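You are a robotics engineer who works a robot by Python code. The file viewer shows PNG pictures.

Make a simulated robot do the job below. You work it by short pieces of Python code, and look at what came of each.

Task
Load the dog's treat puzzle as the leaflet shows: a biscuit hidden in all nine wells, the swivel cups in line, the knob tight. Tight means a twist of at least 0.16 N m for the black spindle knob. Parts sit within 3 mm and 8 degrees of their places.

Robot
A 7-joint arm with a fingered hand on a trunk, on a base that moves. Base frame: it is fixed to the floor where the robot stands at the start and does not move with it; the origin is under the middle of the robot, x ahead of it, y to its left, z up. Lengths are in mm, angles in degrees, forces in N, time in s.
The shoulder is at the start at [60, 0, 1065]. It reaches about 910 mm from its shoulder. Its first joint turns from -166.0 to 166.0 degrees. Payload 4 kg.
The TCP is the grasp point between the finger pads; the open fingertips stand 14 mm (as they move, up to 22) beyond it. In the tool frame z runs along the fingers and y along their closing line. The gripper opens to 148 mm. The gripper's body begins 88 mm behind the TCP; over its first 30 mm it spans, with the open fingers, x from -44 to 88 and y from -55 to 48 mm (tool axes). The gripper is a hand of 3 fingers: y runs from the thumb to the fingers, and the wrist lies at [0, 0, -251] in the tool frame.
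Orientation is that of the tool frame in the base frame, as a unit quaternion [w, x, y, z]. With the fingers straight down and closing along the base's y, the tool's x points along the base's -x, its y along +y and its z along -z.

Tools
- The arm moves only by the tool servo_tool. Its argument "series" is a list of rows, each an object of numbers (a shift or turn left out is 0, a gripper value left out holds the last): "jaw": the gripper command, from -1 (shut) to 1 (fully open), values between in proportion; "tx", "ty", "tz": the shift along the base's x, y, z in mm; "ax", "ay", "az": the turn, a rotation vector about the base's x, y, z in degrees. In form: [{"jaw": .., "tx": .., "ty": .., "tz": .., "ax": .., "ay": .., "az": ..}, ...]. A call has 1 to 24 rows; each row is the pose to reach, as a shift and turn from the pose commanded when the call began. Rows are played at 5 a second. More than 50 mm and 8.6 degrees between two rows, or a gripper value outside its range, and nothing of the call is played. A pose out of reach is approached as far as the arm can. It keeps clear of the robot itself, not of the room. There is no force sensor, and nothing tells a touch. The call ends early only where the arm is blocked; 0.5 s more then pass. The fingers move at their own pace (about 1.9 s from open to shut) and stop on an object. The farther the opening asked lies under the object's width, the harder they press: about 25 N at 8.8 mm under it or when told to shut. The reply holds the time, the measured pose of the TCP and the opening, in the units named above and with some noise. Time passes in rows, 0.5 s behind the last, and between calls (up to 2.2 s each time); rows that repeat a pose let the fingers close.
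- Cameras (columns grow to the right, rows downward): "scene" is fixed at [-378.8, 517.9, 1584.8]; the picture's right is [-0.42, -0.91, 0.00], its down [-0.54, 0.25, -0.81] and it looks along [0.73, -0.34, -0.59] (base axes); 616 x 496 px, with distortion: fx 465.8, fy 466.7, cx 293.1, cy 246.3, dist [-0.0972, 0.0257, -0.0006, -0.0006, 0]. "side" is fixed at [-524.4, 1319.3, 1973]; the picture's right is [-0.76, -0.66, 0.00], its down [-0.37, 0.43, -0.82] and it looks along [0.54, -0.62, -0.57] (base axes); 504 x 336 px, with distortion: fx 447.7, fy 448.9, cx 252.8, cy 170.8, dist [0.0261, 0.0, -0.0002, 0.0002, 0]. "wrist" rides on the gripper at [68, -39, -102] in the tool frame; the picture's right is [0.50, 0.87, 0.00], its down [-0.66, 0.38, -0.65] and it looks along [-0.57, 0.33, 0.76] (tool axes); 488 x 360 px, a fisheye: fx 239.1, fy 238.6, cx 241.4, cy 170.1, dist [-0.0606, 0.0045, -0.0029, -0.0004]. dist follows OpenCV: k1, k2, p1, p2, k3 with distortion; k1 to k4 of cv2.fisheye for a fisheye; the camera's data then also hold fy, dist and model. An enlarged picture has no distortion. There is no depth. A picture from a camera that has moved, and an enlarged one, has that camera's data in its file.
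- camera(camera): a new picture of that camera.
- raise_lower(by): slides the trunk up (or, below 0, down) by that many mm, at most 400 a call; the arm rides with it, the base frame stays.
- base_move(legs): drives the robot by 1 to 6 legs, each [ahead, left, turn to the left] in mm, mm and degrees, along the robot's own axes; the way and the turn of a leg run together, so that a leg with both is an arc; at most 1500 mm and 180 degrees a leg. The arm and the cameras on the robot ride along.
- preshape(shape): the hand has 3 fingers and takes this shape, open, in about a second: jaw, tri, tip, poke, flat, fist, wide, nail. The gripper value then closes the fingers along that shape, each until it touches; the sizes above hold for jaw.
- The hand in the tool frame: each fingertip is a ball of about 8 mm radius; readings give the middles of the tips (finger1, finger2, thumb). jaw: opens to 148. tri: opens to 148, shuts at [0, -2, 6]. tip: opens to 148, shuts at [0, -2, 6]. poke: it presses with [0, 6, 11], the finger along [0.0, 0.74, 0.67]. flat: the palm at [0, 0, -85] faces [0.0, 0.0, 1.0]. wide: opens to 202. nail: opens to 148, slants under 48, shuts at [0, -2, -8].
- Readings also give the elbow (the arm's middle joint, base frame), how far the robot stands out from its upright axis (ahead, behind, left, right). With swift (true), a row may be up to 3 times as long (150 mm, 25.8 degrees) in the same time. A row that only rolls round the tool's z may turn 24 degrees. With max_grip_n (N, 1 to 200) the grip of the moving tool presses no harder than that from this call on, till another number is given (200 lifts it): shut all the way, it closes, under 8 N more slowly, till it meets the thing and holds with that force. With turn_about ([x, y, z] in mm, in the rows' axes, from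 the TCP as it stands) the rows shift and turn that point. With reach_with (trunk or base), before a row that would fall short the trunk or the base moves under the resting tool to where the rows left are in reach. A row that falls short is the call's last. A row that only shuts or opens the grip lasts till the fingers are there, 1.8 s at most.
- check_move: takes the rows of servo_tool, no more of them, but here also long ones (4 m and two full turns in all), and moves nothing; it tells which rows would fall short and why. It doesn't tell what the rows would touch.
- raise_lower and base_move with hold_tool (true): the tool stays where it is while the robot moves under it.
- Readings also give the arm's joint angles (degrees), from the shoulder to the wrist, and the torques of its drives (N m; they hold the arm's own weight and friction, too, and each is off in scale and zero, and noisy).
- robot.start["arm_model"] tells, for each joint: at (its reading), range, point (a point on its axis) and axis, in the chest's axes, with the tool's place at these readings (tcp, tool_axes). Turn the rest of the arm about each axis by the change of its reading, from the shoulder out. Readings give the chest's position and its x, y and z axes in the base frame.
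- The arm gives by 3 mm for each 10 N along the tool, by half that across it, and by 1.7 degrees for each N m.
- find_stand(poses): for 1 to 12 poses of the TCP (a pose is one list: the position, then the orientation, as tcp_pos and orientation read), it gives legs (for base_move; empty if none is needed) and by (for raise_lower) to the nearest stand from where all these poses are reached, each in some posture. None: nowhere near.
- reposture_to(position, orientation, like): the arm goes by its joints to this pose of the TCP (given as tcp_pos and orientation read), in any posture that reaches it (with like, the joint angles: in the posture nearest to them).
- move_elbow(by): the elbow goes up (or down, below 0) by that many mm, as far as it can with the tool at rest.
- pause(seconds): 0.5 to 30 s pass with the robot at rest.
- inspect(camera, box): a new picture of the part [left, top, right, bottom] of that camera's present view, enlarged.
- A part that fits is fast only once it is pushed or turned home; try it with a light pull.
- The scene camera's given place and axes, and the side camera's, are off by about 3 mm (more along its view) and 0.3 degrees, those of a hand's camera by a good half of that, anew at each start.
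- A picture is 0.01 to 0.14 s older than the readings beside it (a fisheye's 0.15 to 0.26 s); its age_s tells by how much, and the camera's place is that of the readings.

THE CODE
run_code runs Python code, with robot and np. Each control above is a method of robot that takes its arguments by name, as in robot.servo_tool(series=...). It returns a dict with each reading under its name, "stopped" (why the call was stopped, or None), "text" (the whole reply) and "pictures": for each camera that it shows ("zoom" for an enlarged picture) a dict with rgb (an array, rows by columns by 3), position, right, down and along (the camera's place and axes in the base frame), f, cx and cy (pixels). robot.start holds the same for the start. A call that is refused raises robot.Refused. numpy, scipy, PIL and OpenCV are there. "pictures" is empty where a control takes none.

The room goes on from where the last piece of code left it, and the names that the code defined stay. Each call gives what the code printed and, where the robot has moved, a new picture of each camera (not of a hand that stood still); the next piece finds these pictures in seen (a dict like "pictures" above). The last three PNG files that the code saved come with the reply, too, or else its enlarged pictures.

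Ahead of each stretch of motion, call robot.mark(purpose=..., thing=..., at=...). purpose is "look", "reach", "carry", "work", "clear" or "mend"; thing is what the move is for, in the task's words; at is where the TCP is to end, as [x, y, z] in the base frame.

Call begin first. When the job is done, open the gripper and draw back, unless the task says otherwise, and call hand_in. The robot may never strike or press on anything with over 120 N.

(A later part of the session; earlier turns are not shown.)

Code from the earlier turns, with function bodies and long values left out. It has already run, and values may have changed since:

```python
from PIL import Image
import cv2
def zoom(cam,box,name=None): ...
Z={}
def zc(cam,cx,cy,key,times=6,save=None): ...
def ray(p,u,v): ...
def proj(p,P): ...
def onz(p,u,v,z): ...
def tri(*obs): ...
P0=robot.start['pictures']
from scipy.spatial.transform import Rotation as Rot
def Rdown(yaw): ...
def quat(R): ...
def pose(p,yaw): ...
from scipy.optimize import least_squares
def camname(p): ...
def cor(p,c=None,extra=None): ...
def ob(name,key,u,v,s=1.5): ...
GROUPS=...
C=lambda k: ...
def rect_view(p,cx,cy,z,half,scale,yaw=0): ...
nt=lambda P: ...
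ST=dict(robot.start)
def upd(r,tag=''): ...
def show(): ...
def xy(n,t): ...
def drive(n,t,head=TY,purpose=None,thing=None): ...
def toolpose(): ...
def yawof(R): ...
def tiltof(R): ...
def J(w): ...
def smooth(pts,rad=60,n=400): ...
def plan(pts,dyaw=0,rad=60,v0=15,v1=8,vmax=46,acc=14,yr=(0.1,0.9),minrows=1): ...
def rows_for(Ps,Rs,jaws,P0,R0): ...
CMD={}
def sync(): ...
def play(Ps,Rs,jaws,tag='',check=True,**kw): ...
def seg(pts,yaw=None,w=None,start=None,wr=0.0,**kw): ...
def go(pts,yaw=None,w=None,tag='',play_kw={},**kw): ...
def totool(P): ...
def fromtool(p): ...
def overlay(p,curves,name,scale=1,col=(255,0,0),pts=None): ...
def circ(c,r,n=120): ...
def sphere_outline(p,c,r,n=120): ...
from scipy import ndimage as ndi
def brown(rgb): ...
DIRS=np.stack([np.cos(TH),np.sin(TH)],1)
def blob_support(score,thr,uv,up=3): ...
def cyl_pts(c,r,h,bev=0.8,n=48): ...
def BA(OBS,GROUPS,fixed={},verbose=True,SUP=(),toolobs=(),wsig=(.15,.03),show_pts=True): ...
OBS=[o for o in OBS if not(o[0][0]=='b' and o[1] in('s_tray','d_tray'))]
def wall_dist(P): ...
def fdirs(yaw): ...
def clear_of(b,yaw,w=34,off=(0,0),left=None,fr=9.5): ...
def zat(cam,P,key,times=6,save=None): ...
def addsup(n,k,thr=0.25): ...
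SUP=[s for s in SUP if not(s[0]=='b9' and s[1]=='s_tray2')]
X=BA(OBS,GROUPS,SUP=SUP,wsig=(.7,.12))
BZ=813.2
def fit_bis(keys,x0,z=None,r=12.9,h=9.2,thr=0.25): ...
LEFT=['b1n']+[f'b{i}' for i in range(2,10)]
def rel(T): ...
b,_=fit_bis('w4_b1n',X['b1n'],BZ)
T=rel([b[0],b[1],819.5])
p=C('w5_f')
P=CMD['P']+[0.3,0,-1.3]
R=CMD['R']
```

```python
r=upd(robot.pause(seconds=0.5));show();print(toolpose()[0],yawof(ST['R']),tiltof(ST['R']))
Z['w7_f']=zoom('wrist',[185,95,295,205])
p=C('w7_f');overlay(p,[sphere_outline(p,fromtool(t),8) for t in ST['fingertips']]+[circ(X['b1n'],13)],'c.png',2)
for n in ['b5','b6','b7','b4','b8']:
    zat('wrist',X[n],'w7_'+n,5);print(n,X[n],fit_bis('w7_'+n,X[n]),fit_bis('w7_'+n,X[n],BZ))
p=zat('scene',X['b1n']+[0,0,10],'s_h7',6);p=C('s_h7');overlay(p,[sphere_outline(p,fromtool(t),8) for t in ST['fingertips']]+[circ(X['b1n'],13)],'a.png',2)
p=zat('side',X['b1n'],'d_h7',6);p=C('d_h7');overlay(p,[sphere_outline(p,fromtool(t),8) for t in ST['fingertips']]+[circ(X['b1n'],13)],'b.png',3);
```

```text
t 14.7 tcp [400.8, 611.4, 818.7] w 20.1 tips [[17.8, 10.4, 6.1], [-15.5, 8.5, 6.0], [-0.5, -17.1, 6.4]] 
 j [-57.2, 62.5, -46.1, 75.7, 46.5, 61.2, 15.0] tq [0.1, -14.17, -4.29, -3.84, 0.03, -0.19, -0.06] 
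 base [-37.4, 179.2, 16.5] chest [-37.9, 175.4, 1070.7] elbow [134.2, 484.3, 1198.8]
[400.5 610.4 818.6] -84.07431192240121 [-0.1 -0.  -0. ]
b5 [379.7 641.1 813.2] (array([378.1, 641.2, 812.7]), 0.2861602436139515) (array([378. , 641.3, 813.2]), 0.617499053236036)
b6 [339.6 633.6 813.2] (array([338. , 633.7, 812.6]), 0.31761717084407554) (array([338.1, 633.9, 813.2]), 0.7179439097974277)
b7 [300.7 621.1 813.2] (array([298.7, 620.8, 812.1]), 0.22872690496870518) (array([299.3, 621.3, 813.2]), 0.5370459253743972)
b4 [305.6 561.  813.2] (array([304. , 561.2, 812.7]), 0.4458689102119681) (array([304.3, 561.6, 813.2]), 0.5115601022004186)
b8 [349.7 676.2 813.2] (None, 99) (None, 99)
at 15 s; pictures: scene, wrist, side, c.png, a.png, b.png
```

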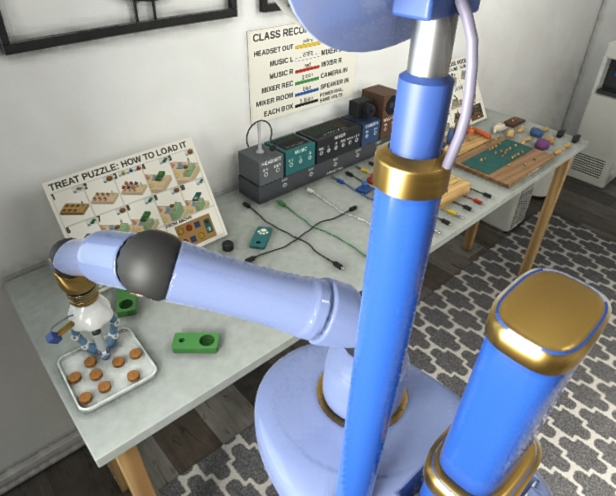

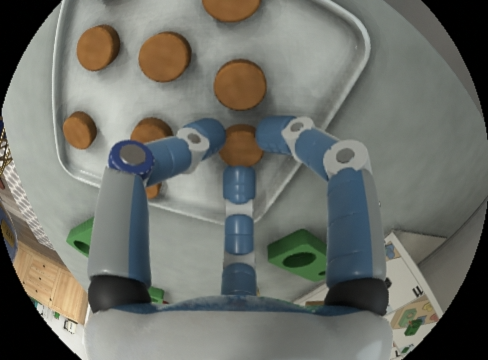

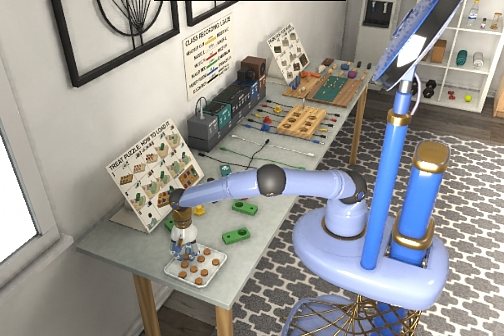

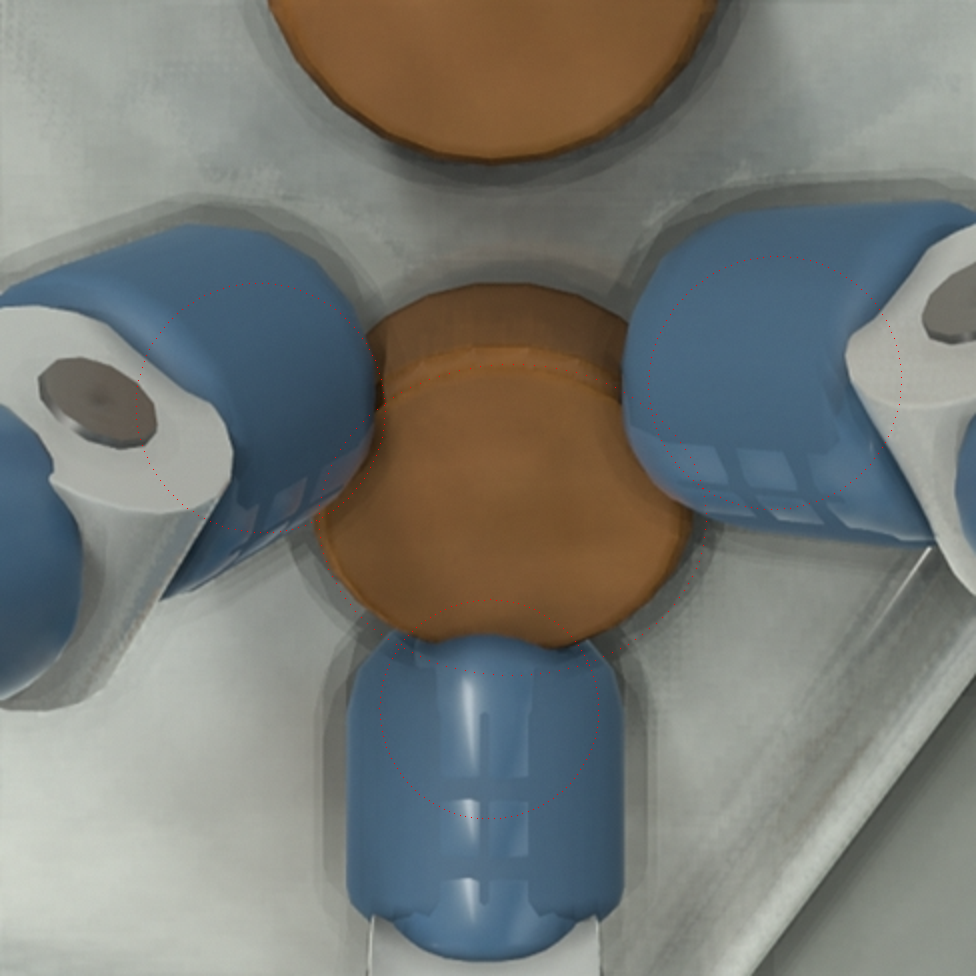

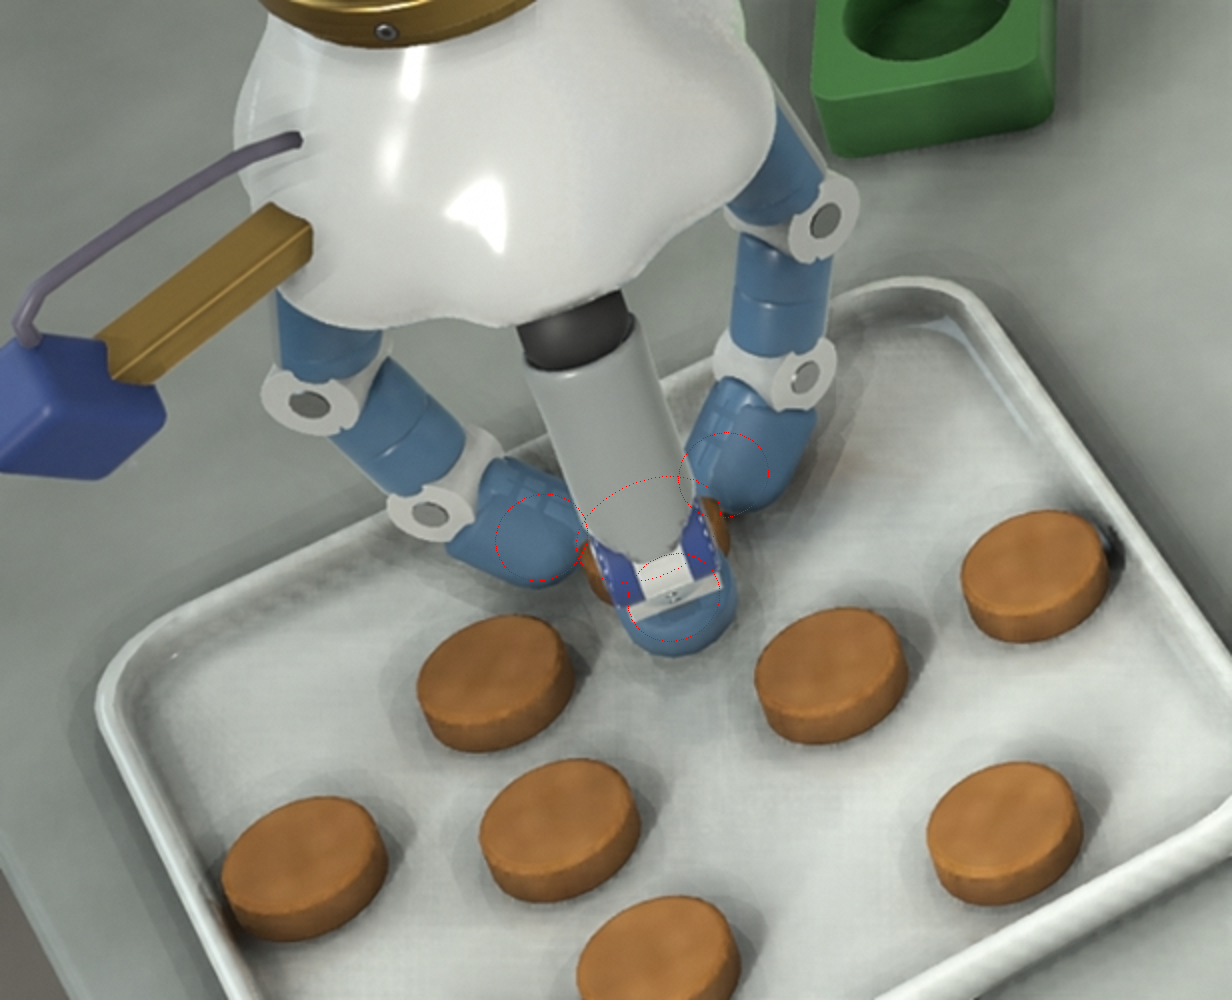

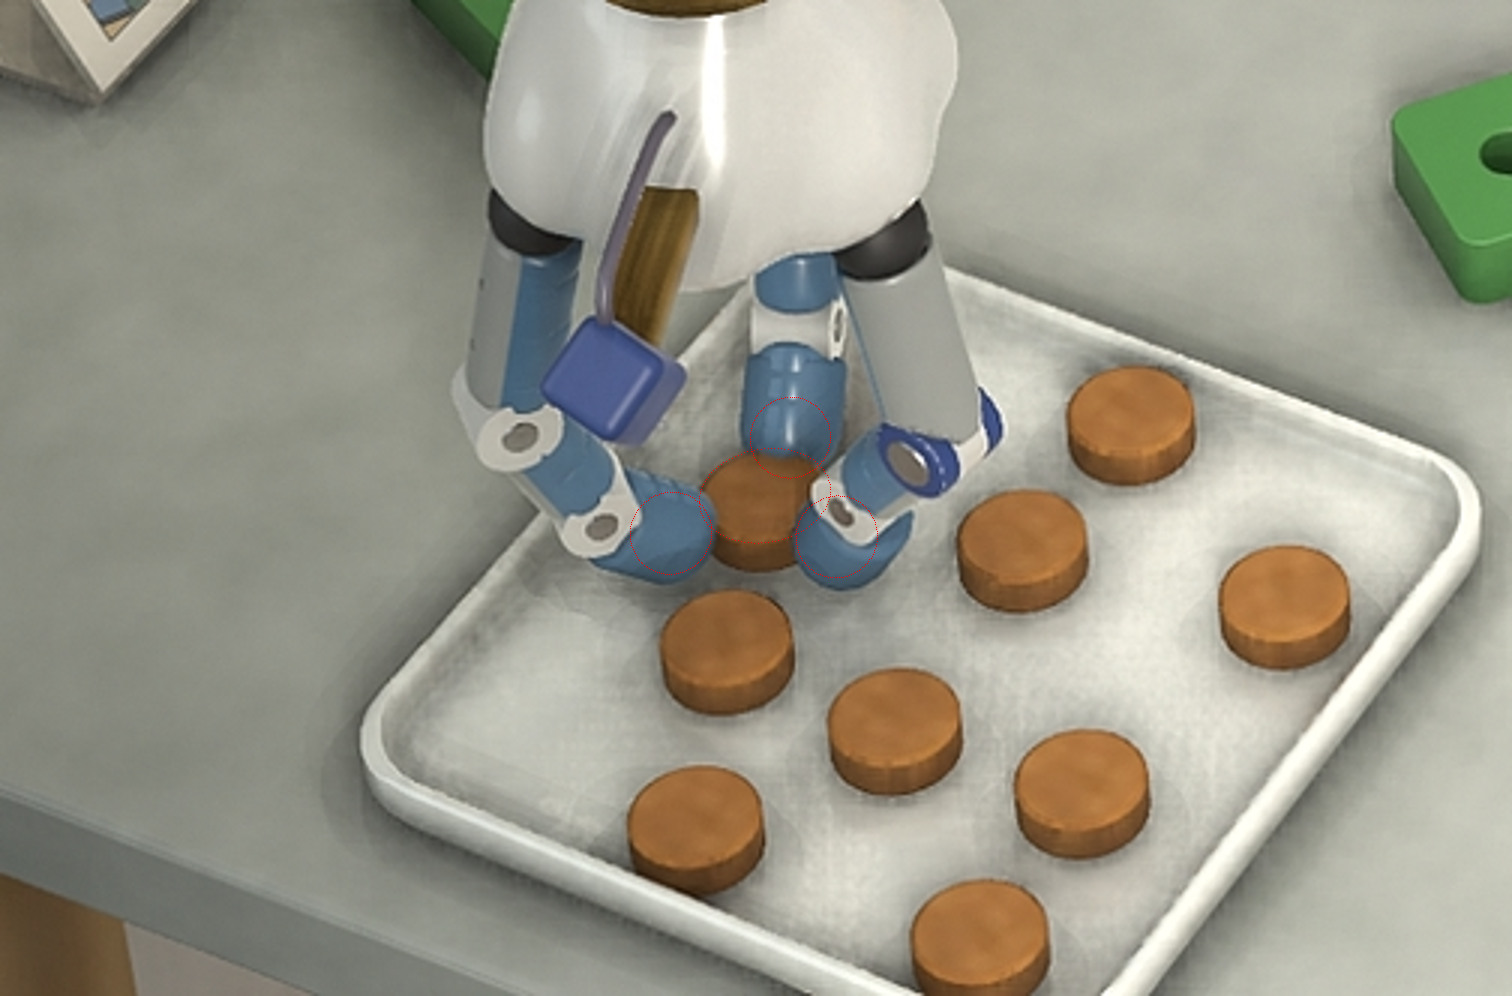

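```python
P=CMD['P'].copy();R=CMD['R']
robot.mark(purpose='mend',thing='biscuit',at=[402.,610.,815.])
play([P,P+[0.4,0,-2],P+[0.8,0,-3.5]],[R]*3,[J(33),None,None],tag='floor');show()
r=upd(robot.pause(seconds=0.5));show();print(toolpose()[0],CMD['P'])
Z['w8_f']=zoom('wrist',[185,95,295,205])
p=C('w8_f');overlay(p,[sphere_outline(p,fromtool(t),8) for t in ST['fingertips']]+[circ(X['b1n'],13)],'c.png',2)
print(fit_bis('w8_f',X['b1n']))
```

```text
floor rows 3 clock 16.6 P [400.1 609.8 816.8] err [-1.62, -2.04, 1.85] yaw -83.96 tilt [-0.25, 0.2] w 33.3 read-cam [-1.   1.6 -0.5]
t 16.6 tcp [399.1, 611.4, 816.3] w 33.3 tips [[16.7, 10.0, 3.9], [-14.8, 9.4, 3.6], [-0.3, -21.0, 4.2]] 
 j [-56.8, 62.7, -45.8, 75.4, 46.6, 61.2, 14.8] tq [1.13, -12.37, -4.03, -2.86, -0.23, -0.7, -0.09] 
 base [-37.4, 179.2, 16.5] chest [-38.7, 175.1, 1071.1] elbow [136.8, 480.0, 1196.7]
t 17.1 tcp [399.6, 611.3, 816.6] w 34.0 tips [[18.2, 10.6, 3.5], [-15.5, 8.4, 3.6], [-0.3, -21.0, 4.2]] 
 j [-56.8, 62.7, -45.8, 75.4, 46.6, 61.2, 14.8] tq [0.36, -11.96, -3.91, -2.23, -0.22, -0.64, -0.05] 
 base [-37.4, 179.2, 16.5] chest [-38.6, 175.1, 1071.1] elbow [136.8, 480.0, 1196.7]
[400.6 609.7 817.1] [401.7 611.8 815. ]
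(array([398.8, 609.8, 813.3]), 2.0074476472749017)
at 17 s; pictures: scene, wrist, side, c.png
```

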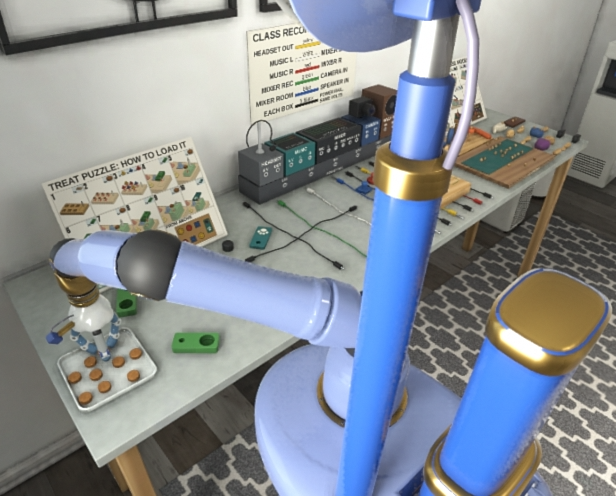

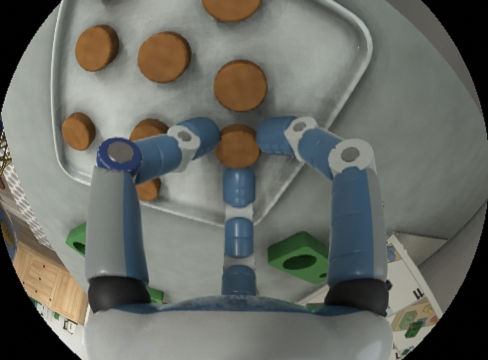

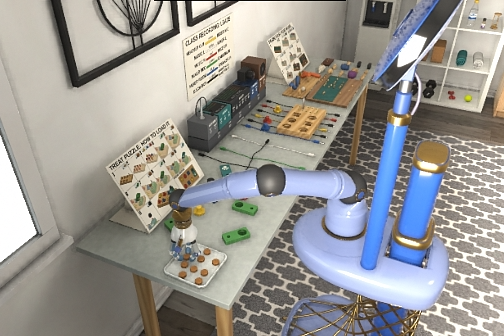

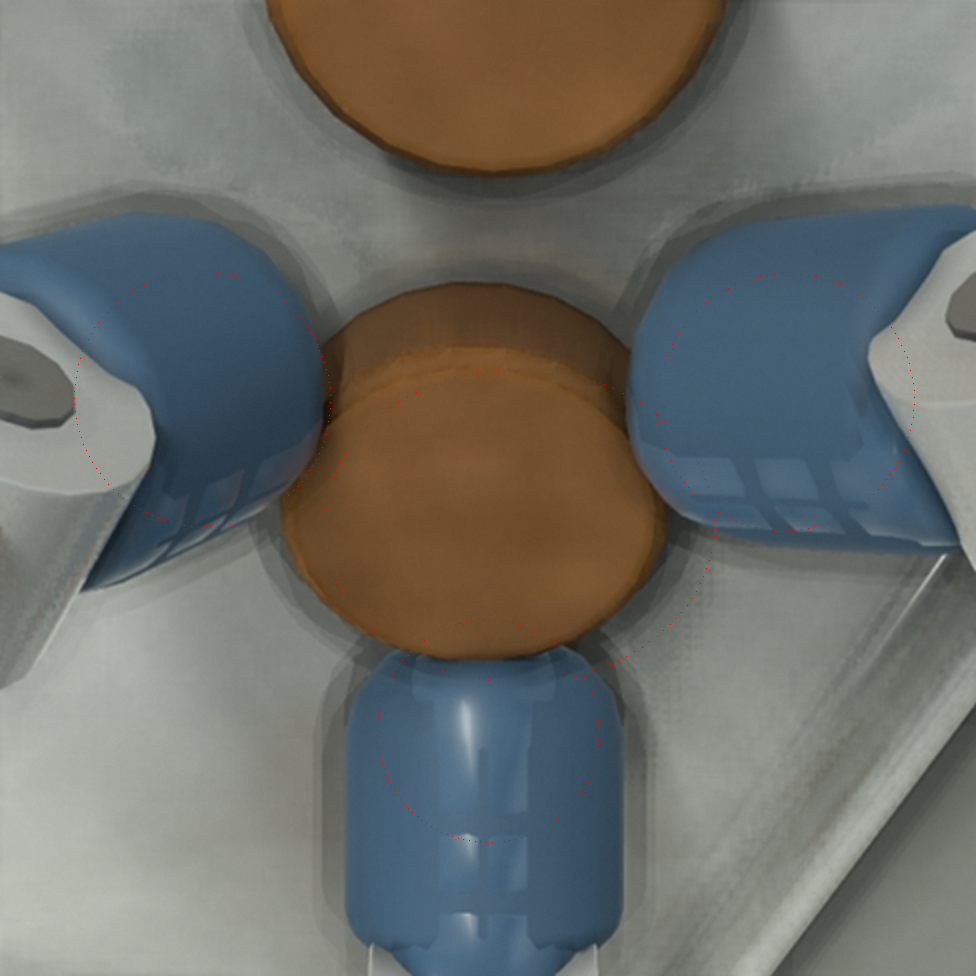

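```python
P=CMD['P'].copy();R=CMD['R']
robot.mark(purpose='carry',thing='biscuit',at=[402.,610.,850.])
play([P,P+[0,0,3],P+[0,0,8],P+[0,0,16],P+[0,0,24],P+[0,0,32],P+[0,0,36]],[R]*7,[-1]*7,tag='lift',max_grip_n=5);show()
Z['w9_f']=zoom('wrist',[185,95,295,205])
p=C('w9_f');overlay(p,[sphere_outline(p,fromtool(t),8) for t in ST['fingertips']],'c.png',2)
zat('scene',ST['P'],'s_h9',6,'a.png');zat('side',ST['P'],'d_h9',6,'b.png');
```

```text
lift rows 7 clock 18.8 P [401.7 611.8 850.6] err [0.01, -0.02, -0.32] yaw -84.09 tilt [-0.18, -0.17] w 29.1 read-cam [ 0.4  0.5 -0.7]
t 18.8 tcp [402.1, 612.3, 849.9] w 29.1 tips [[17.0, 9.7, 4.1], [-14.6, 9.2, 3.9], [0.0, -19.3, 4.0]] 
 j [-58.0, 60.1, -48.2, 75.2, 45.4, 64.4, 15.5] tq [0.02, -15.14, -5.0, -4.71, -0.02, 0.0, -0.02] 
 base [-37.4, 179.2, 16.5] chest [-37.9, 175.9, 1068.3] elbow [127.3, 479.2, 1211.4]
at 19 s; pictures: scene, wrist, side, c.png, a.png, b.png
```

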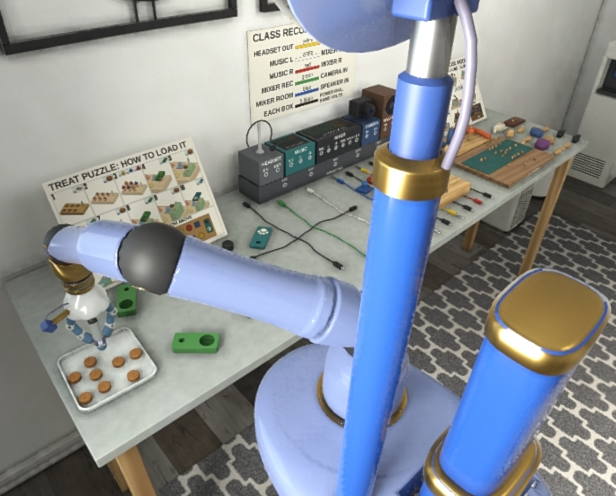

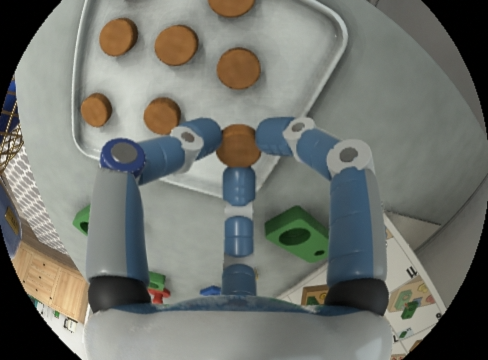

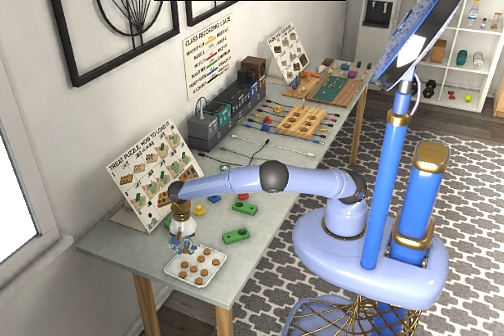

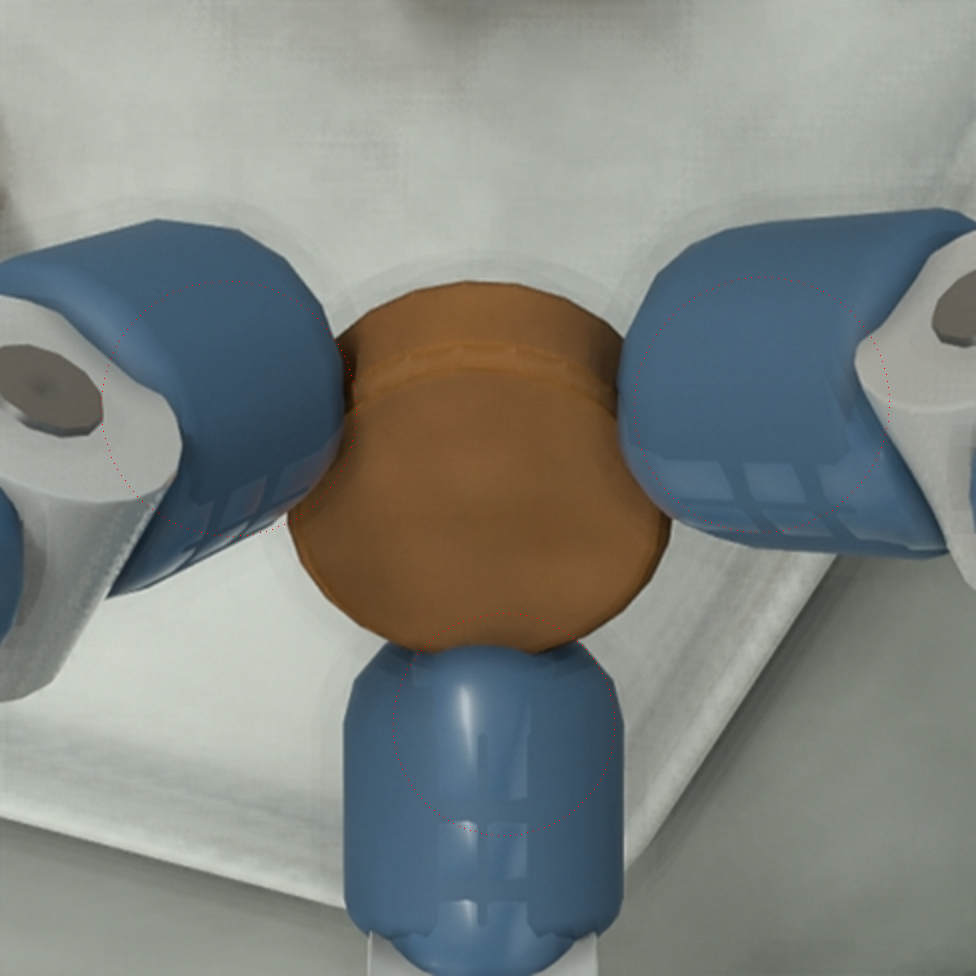

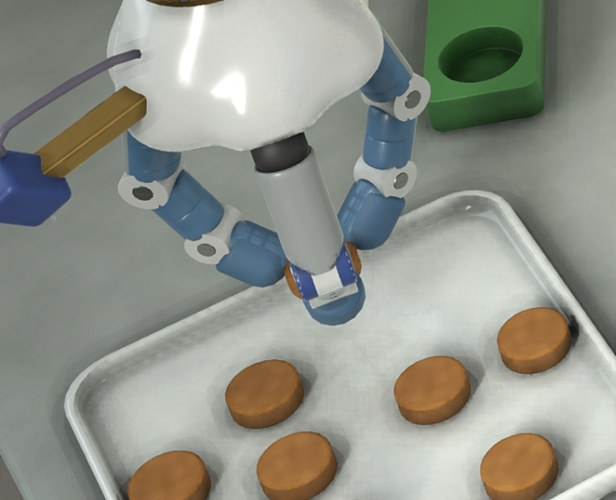

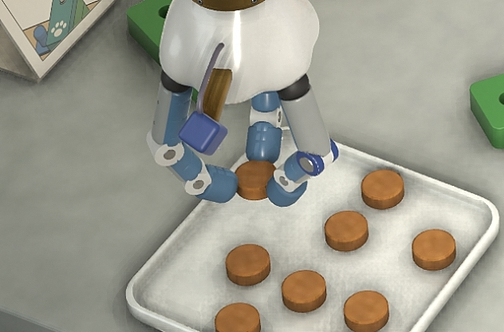

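```python
def base_nt():
    x,y,h=ST['robot x, y, heading'];return nt([x,y])
def P3(n,t,z): return np.r_[xy(n,t),z]
def ride(n,t,settle=True):
    """drive; the commanded pose rides along"""
    x0,y0,h0=ST['robot x, y, heading']
    drive(n,t)
    if settle: upd(robot.pause(seconds=0.5),'settle')
    x1,y1,h1=ST['robot x, y, heading'];Rz=Rot.from_euler('z',h1-h0,degrees=True)
    CMD['P']=Rz.apply(CMD['P']-[x0,y0,0])+[x1,y1,0];CMD['R']=Rz*CMD['R']
    P,R=toolpose();print('after ride P',P,'nt',nt(P),'err',np.round(P-CMD['P'],2).tolist(),'yaw %.2f cmd %.2f'%(yawof(R),yawof(CMD['R'])),'tilt',np.round(tiltof(R)[:2],2).tolist(),'read-cam',np.array(ST['tcp_pos'])-P,'w',ST['gripper_width'])
NB,TL,TR=15,183,-330
LEFT.remove('b1n')
tgt=nt(X['roundA']);dt=base_nt()[1]-TR
robot.mark(purpose='carry',thing='biscuit',at=[float(a) for a in P3(tgt[0],tgt[1],890)])
n0,t0=nt(CMD['P'])
go([P3(n0-5,t0-10,900),P3(tgt[0]-30,(t0+tgt[1]+dt)/2,905),P3(tgt[0],tgt[1]+dt,890)],tag='swing',rad=[40,200],v0=14,v1=12);show()
ride(NB,TR);show()
```

```text
swing rows 16 clock 22.4 P [554.9  79.6 888. ] err [-1.64, -0.2, -2.02] yaw -84.02 tilt [0.22, 0.1] w 26.8 read-cam [ 0.6 -0.4 -0.5]
t 22.4 tcp [555.5, 79.2, 887.5] w 26.8 tips [[15.5, 10.1, 5.2], [-14.6, 9.2, 3.9], [0.5, -19.9, 5.1]] 
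 j [-0.4, 53.7, -49.1, 80.3, 42.2, 65.2, -44.4] tq [-0.62, -14.89, -5.01, -4.56, 0.07, -0.11, -0.09] 
 base [-37.4, 179.2, 16.5] chest [-37.8, 175.7, 1068.6] elbow [302.0, 249.4, 1241.4]
base n,t,h [  12.  -332.3] 16.3 clock 25.9
after ride P [ 698.8 -408.9  893. ] nt [ 553.8 -590.6] err [-0.61, 7.57, 3.03] yaw -84.03 cmd -84.20 tilt [0.11, -0.06] read-cam [ 0.6  0.6 -0. ] w 27.0
t 26.4 tcp [699.4, -408.3, 893.0] w 27.0 tips [[16.3, 9.9, 4.0], [-14.6, 9.2, 3.9], [0.5, -19.9, 5.1]] 
 j [-0.6, 53.2, -49.3, 80.3, 41.9, 65.5, -44.2] tq [-0.07, -14.2, -4.77, -5.01, 0.03, -0.05, -0.03] 
 base [105.8, -315.0, 16.3] chest [107.1, -311.8, 1069.3] elbow [440.4, -236.9, 1246.4]
at 26 s; pictures: scene, wrist, side
```

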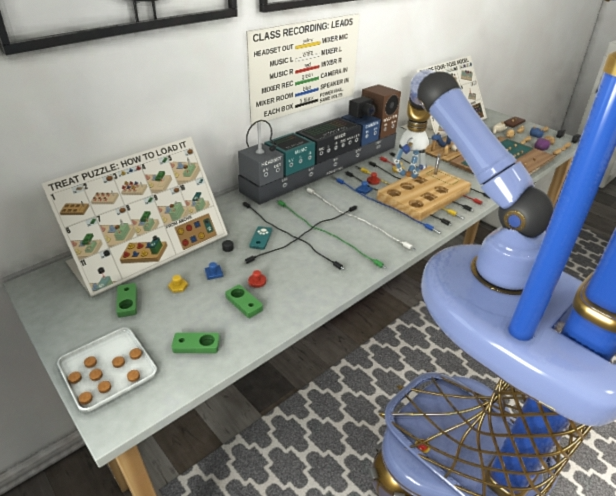

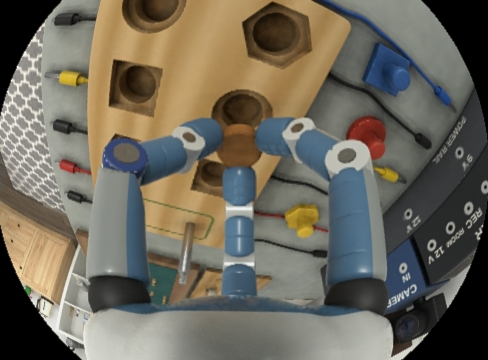

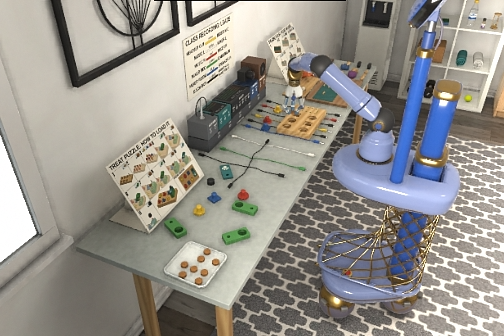

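```python
Z['wA']=ST['wp']
Z['wA_1']=zoom('wrist',[95,0,335,130]);Z['wA_2']=zoom('wrist',[160,60,320,220]);Z['wA_3']=zoom('wrist',[140,190,240,290],'b.png')
zc('scene',425,192,'sA_board',6);zc('side',300,122,'dA_board',6)
cb=xy(515,-630)
a=rect_view(C('wA'),*cb,834,170,2.5,16.5);b=rect_view(C('sA_board'),*cb,834,170,2.5,16.5)
Image.fromarray(np.hstack([a,b])).save('a.png')
Image.fromarray(np.hstack([Z['wA_1']['rgb'],Z['wA_2']['rgb']])).save('c.png')
```

```text
at 26 s; pictures: b.png, a.png, c.png
```

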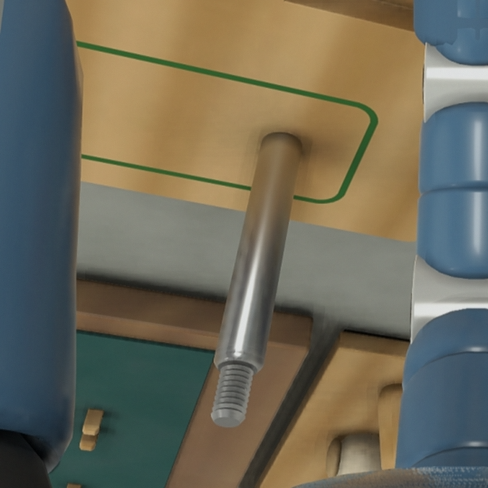

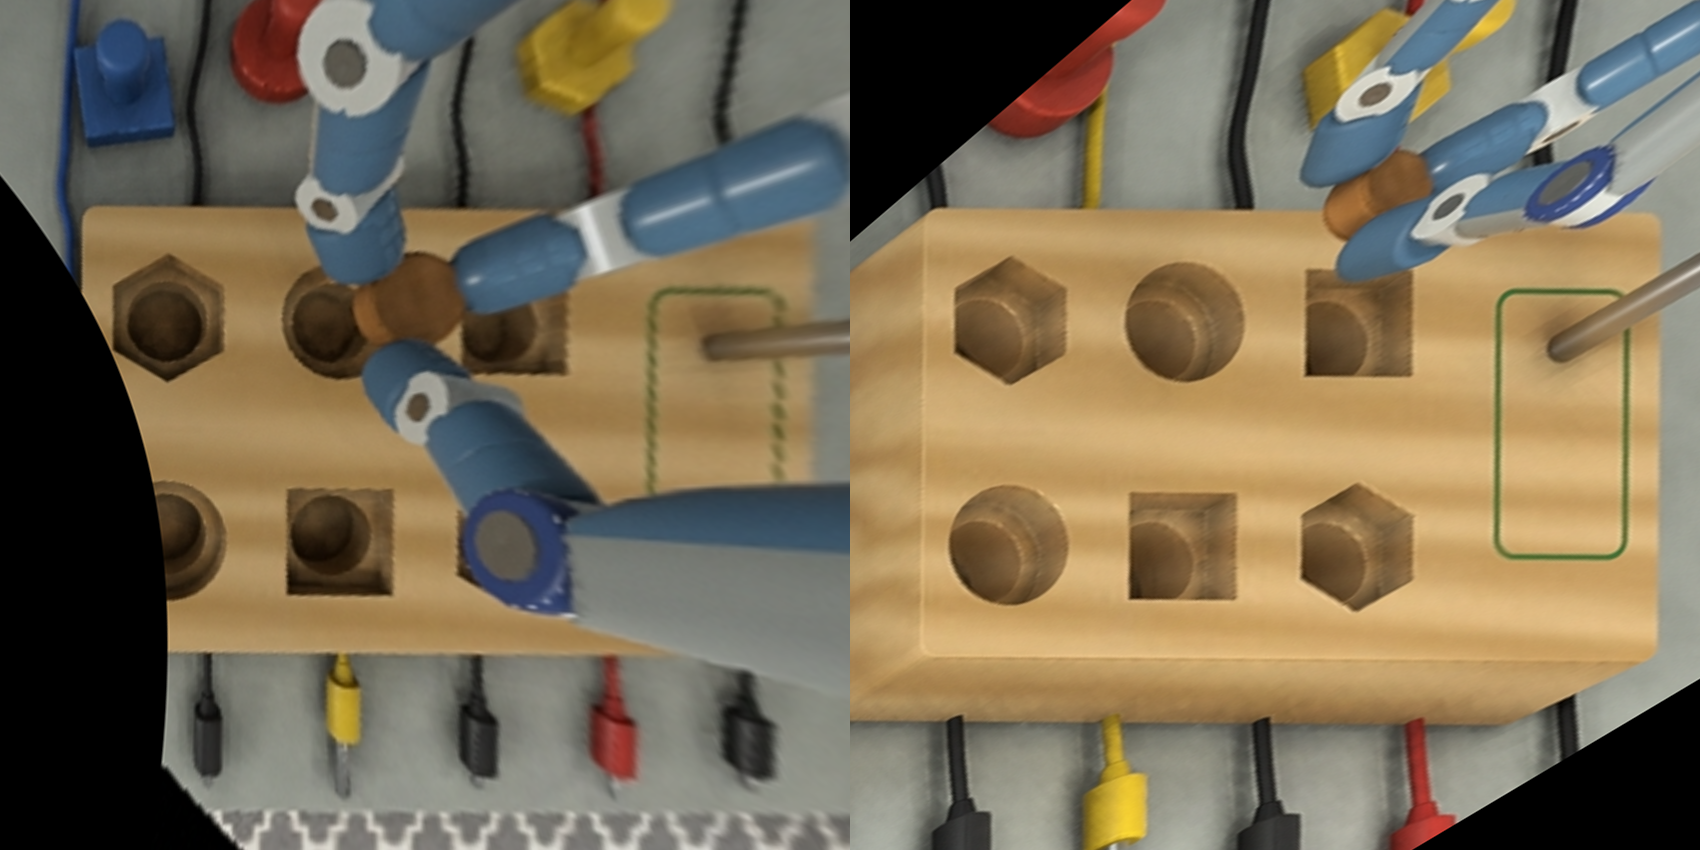

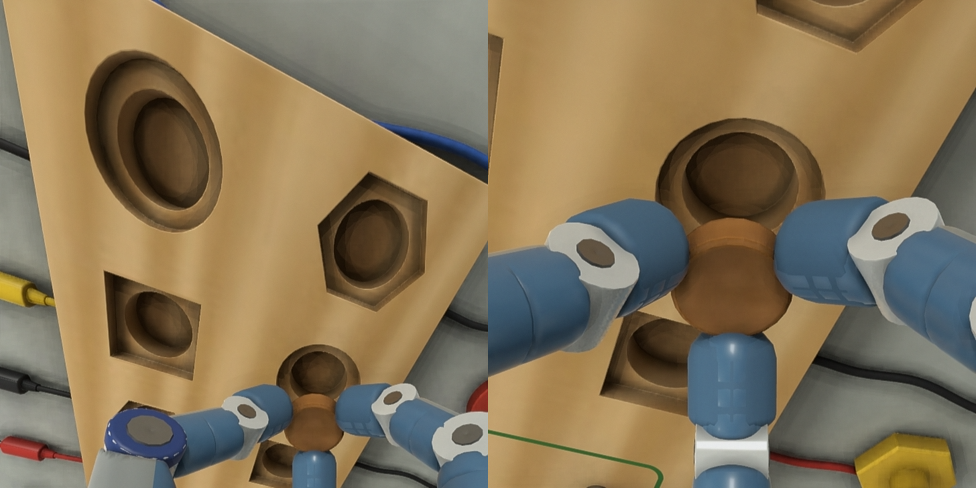

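```python
def ngon(r_flat,n,a0,m=12):
    R=r_flat/np.cos(np.pi/n);a=np.radians(a0)+np.pi/n+2*np.pi/n*np.arange(n+1);V=R*np.stack([np.cos(a),np.sin(a)],1)
    s=np.linspace(.12,.88,m)[:,None];P=np.vstack([V[i]*(1-s)+V[i+1]*s for i in range(n)]);T=np.vstack([np.tile((V[i+1]-V[i])/np.linalg.norm(V[i+1]-V[i]),(m,1)) for i in range(n)])
    return P,T
def ring(r,n=48):
    a=np.linspace(0,2*np.pi,n,endpoint=False);return r*np.stack([np.cos(a),np.sin(a)],1),np.stack([-np.sin(a),np.cos(a)],1)
def line2(a,b,m=30):
    a=np.array(a,float);b=np.array(b,float);s=np.linspace(0,1,m)[:,None];return a*(1-s)+b*s,np.tile((b-a)/np.linalg.norm(b-a),(m,1))
def lift3(PT,off,z):
    P,T=PT;return np.c_[P+off,np.full(len(P),z)],np.c_[T,np.zeros(len(T))]
def cat(*L): return np.vstack([l[0] for l in L]),np.vstack([l[1] for l in L])
def place(PT,x,y,z,yaw,tilt=(0,0)):
    R=Rot.from_rotvec([tilt[0],tilt[1],0],degrees=True)*Rot.from_euler('z',yaw,degrees=True);return R.apply(PT[0])+[x,y,z],R.apply(PT[1])
def fingermask(rgb):
    f=rgb.astype(float);r,g,b=f[...,0],f[...,1],f[...,2]
    return ndi.binary_dilation(ndi.binary_opening((b>r*1.25)&(b>g*1.08),iterations=2),iterations=4)
def find_edges(p,P,T,srch,minG=4,mask=None,feat=None):
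    img=p.setdefault('_sm',None)
    if feat is not None: img=cv2.GaussianBlur(feat(p['rgb']).astype(np.float32),(0,0),0.9)
    elif img is None: img=p['_sm']=cv2.GaussianBlur(p['rgb'].astype(np.float32),(0,0),0.9)
    if img.ndim==2: img=img[...,None]
    uv=proj(p,P);t=proj(p,P+T*0.3)-uv;t/=np.linalg.norm(t,axis=1,keepdims=True)+1e-9;n=np.stack([-t[:,1],t[:,0]],1)
    H,W=img.shape[:2];s=np.arange(-srch-1,srch+1.01,0.5)
    prof=0
    for k in (-2,0,2):
        q=(uv[:,None]+n[:,None]*s[None,:,None]+k*t[:,None]).astype(np.float32)
        v=cv2.remap(img,q[...,0],q[...,1],cv2.INTER_LINEAR,borderMode=cv2.BORDER_REPLICATE);prof=prof+(v if v.ndim==3 else v[...,None])/3
    g=np.linalg.norm(prof[:,2:]-prof[:,:-2],axis=2);ss=s[1:-1]
    i=np.clip((g*np.exp(-0.35*(ss/srch)**2)).argmax(1),1,len(ss)-2);r=np.arange(len(i));a,b,c=g[r,i-1],g[r,i],g[r,i+1]
    d=ss[i]+0.5*np.clip(0.5*(a-c)/(a-2*b+c-1e-9),-1,1)
    front=(P-p['position'])@p['along']>5
    ok=front&(b>minG)&(b>=a)&(b>=c)&(uv[:,0]>4)&(uv[:,0]<W-5)&(uv[:,1]>4)&(uv[:,1]<H-5)
    if mask is not None:
        ok&=~mask[np.clip(uv[:,1].astype(int),0,H-1),np.clip(uv[:,0].astype(int),0,W-1)]
    return ok,uv+n*d[:,None],n
def edgefit(pics,model,x0,sig,srch=(3,1.5,0.8),mask=True,minG=4,feat=None,verbose=True):
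    """srch in mm; model(x,p)->(P,T); sig: prior sd (0 = fixed)"""
    x0=np.array(x0,float);sig=np.array(sig,float);fr=sig>0;x=x0.copy()
    masks=[(fingermask(p['rgb']) if mask is True else (mask(p) if mask else None)) for p in pics]
    for sm in srch:
        E=[]
        for p,m in zip(pics,masks):
            P,T=model(x,p);sc=p['f']/np.median(np.linalg.norm(P-p['position'],axis=1))
            E.append(find_edges(p,P,T,max(2.0,sm*sc),minG,m,feat))
        def f(y):
            xx=x.copy();xx[fr]=y
            return np.concatenate([((proj(p,model(xx,p)[0])-e[1])*e[2]).sum(1)[e[0]] for p,e in zip(pics,E)]+[(y-x0[fr])/sig[fr]])
        s=least_squares(f,x[fr],loss='cauchy',f_scale=1.0 if sm==srch[-1] else 3.0);x[fr]=s.x
    res=s.fun[:-fr.sum()];sd=np.zeros(len(x));sd[fr]=np.sqrt(np.diag(np.linalg.pinv(s.jac.T@s.jac)))
    if verbose: print('fit',np.round(x,2).tolist(),'sd',np.round(sd[fr],2).tolist(),'n',len(res),'inl',int((np.abs(res)<1.5).sum()),'med %.2f'%np.median(np.abs(res)))
    return x
WELLS={'hexA':(45,70,'hex'),'roundA':(45,0,'round'),'sqA':(45,-70,'sq'),'roundB':(-45,70,'round'),'sqB':(-45,0,'sq'),'hexB':(-45,-70,'hex')}
def wshape(kind,d): return ring(d/2) if kind=='round' else (ngon(d/2,4,0) if kind=='sq' else ngon(d/2,6,90,8))
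def board_top(du=45,dv=70,dr=47,ds=42.5,dh=44.5,names=None):
    return cat(*[lift3(wshape(k,{'round':dr,'sq':ds,'hex':dh}[k]),(u/45*du,v/70*dv),0) for n,(u,v,k) in WELLS.items() if names is None or n in names])
c_=xy(513,-593.5)
for n in ['hexA','roundA','roundB','sqB','sqA']:
    u,v,k=WELLS[n];zat('wrist',np.r_[xy(513+u,-593.5+v),834],'wA_'+n,3.5)
pics=[C('wA_'+n) for n in ['hexA','roundA','roundB','sqB','sqA']]
m=lambda x,p: place(board_top(*x[4:9]),*x[:4])
xw=edgefit(pics,m,[*c_,834,16.5,45,70,47,42.5,44.5],[5,5,0,2,2,2,2,2,2])
xs=edgefit([C('sA_board')],m,[*xy(512.5,-594.5),834,16.5,45,70,47,42.5,44.5],[5,5,0,2,2,2,2,2,2])
xd=edgefit([C('dA_board')],m,[*xy(512.5,-594.5),834,16.5,45,70,47,42.5,44.5],[5,5,0,2,2,2,2,2,2])
ims=[overlay(p,[m(xw,p)[0]],None) for p in pics[:4]]
Image.fromarray(np.vstack([np.hstack(ims[:2]),np.hstack(ims[2:])])).save('a.png')
```

```text
fit [661.05, -425.94, 834.0, 16.51, 44.45, 70.35, 46.42, 42.77, 44.66] sd [0.04, 0.05, 0.04, 0.04, 0.06, 0.11, 0.08, 0.12] n 236 inl 220 med 0.36
fit [658.83, -423.86, 834.0, 16.1, 44.83, 69.68, 47.77, 42.76, 44.76] sd [0.08, 0.08, 0.06, 0.07, 0.1, 0.17, 0.21, 0.17] n 261 inl 261 med 0.09
fit [659.34, -424.32, 834.0, 16.09, 44.86, 69.81, 47.8, 42.89, 45.02] sd [0.11, 0.13, 0.09, 0.1, 0.17, 0.26, 0.29, 0.26] n 271 inl 269 med 0.08
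at 26 s; pictures: a.png
```

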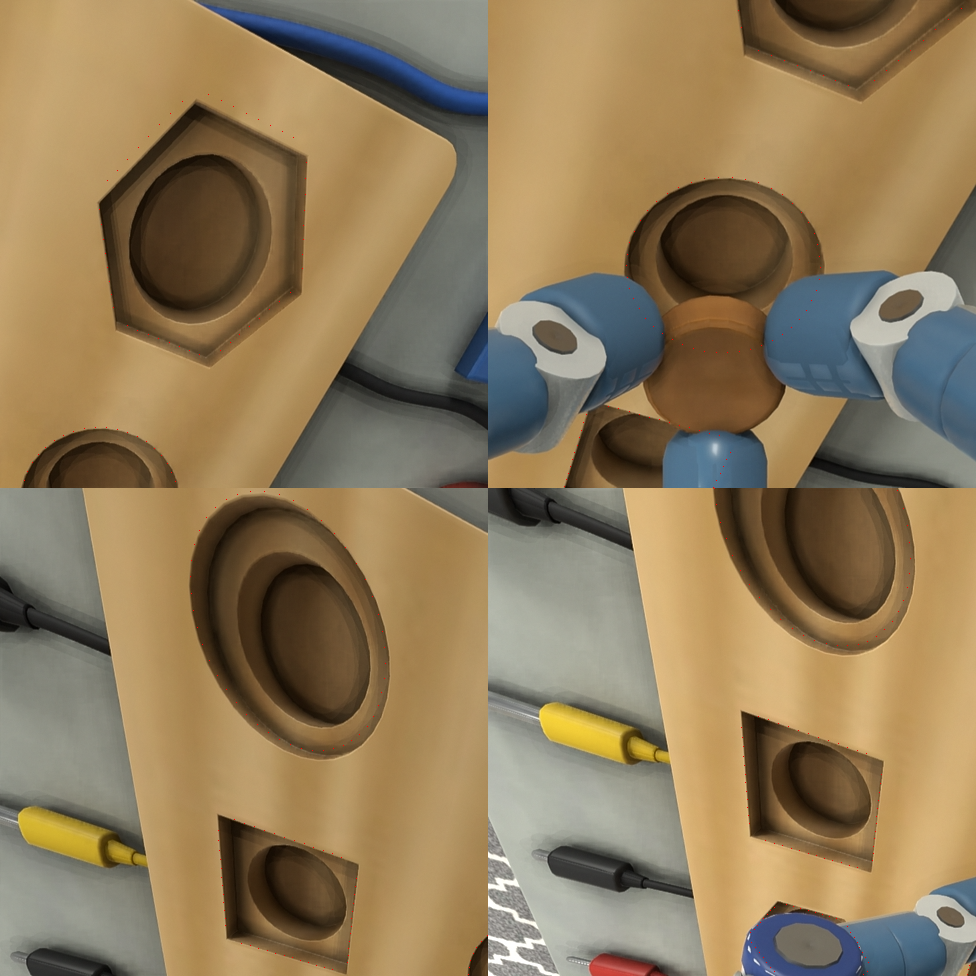

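```python
def woodfeat(rgb):
    f=rgb.astype(np.float32);R=cv2.GaussianBlur(f[...,0],(0,0),1.0)
    wood=(f[...,0]>f[...,2]*1.35)&(f[...,0]>f[...,1]*1.12)&(f[...,0]<f[...,1]*1.45)
    top=np.percentile(R[wood],75) if wood.sum()>100 else 190
    return np.clip(f[...,0]/top,0.74,1.1)*200
BD=(45,70,48,43,45)
mb=lambda x,p: place(board_top(*BD),*x[:4],tilt=x[4:6])
xw=edgefit(pics,mb,[659,-424,834,16.1,0,0],[5,5,3,2,0.1,0.1],feat=woodfeat,srch=(3,1.2,0.6))
xw2=edgefit(pics,m,[*xw[:4],*BD],[5,5,0,2,2,2,2,2,2],feat=woodfeat,srch=(0.8,0.6))
xs=edgefit([C('sA_board'),C('dA_board')],mb,[659,-424,834,16.1,0,0],[5,5,3,2,0,0])
def inner(x,p): return place(cat(*[lift3(ring(x[0]/2),(u,v),-x[1]) for n,(u,v,k) in WELLS.items()]),*xw[:4])
xi=edgefit(pics,inner,[35,6],[3,3],srch=(2,1,0.6))
def bottom(x,p): return place(cat(*[lift3(ring(xi[0]/2),(u,v),-x[0]) for n,(u,v,k) in WELLS.items()]),*xw[:4])
ims=[overlay(p,[mb(xw,p)[0],inner(xi,p)[0],bottom([18],p)[0]],None) for p in pics[:4]]
Image.fromarray(np.vstack([np.hstack(ims[:2]),np.hstack(ims[2:])])).resize((1464,1464),Image.NEAREST).save('a.png')
```

```text
fit [661.3, -426.91, 832.87, 16.05, 0.19, 0.04] sd [0.04, 0.04, 0.07, 0.03, 0.08, 0.08] n 286 inl 281 med 0.42
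fit [661.35, -426.9, 832.87, 16.1, 44.96, 69.89, 48.38, 43.21, 45.32] sd [0.03, 0.03, 0.02, 0.02, 0.04, 0.05, 0.07, 0.06] n 332 inl 332 med 0.16
fit [659.96, -425.01, 833.24, 16.12, 0.0, 0.0] sd [0.33, 0.34, 0.26, 0.05] n 492 inl 489 med 0.19
fit [34.01, 7.84] sd [0.05, 0.07] n 301 inl 295 med 0.49
at 26 s; pictures: a.png
```

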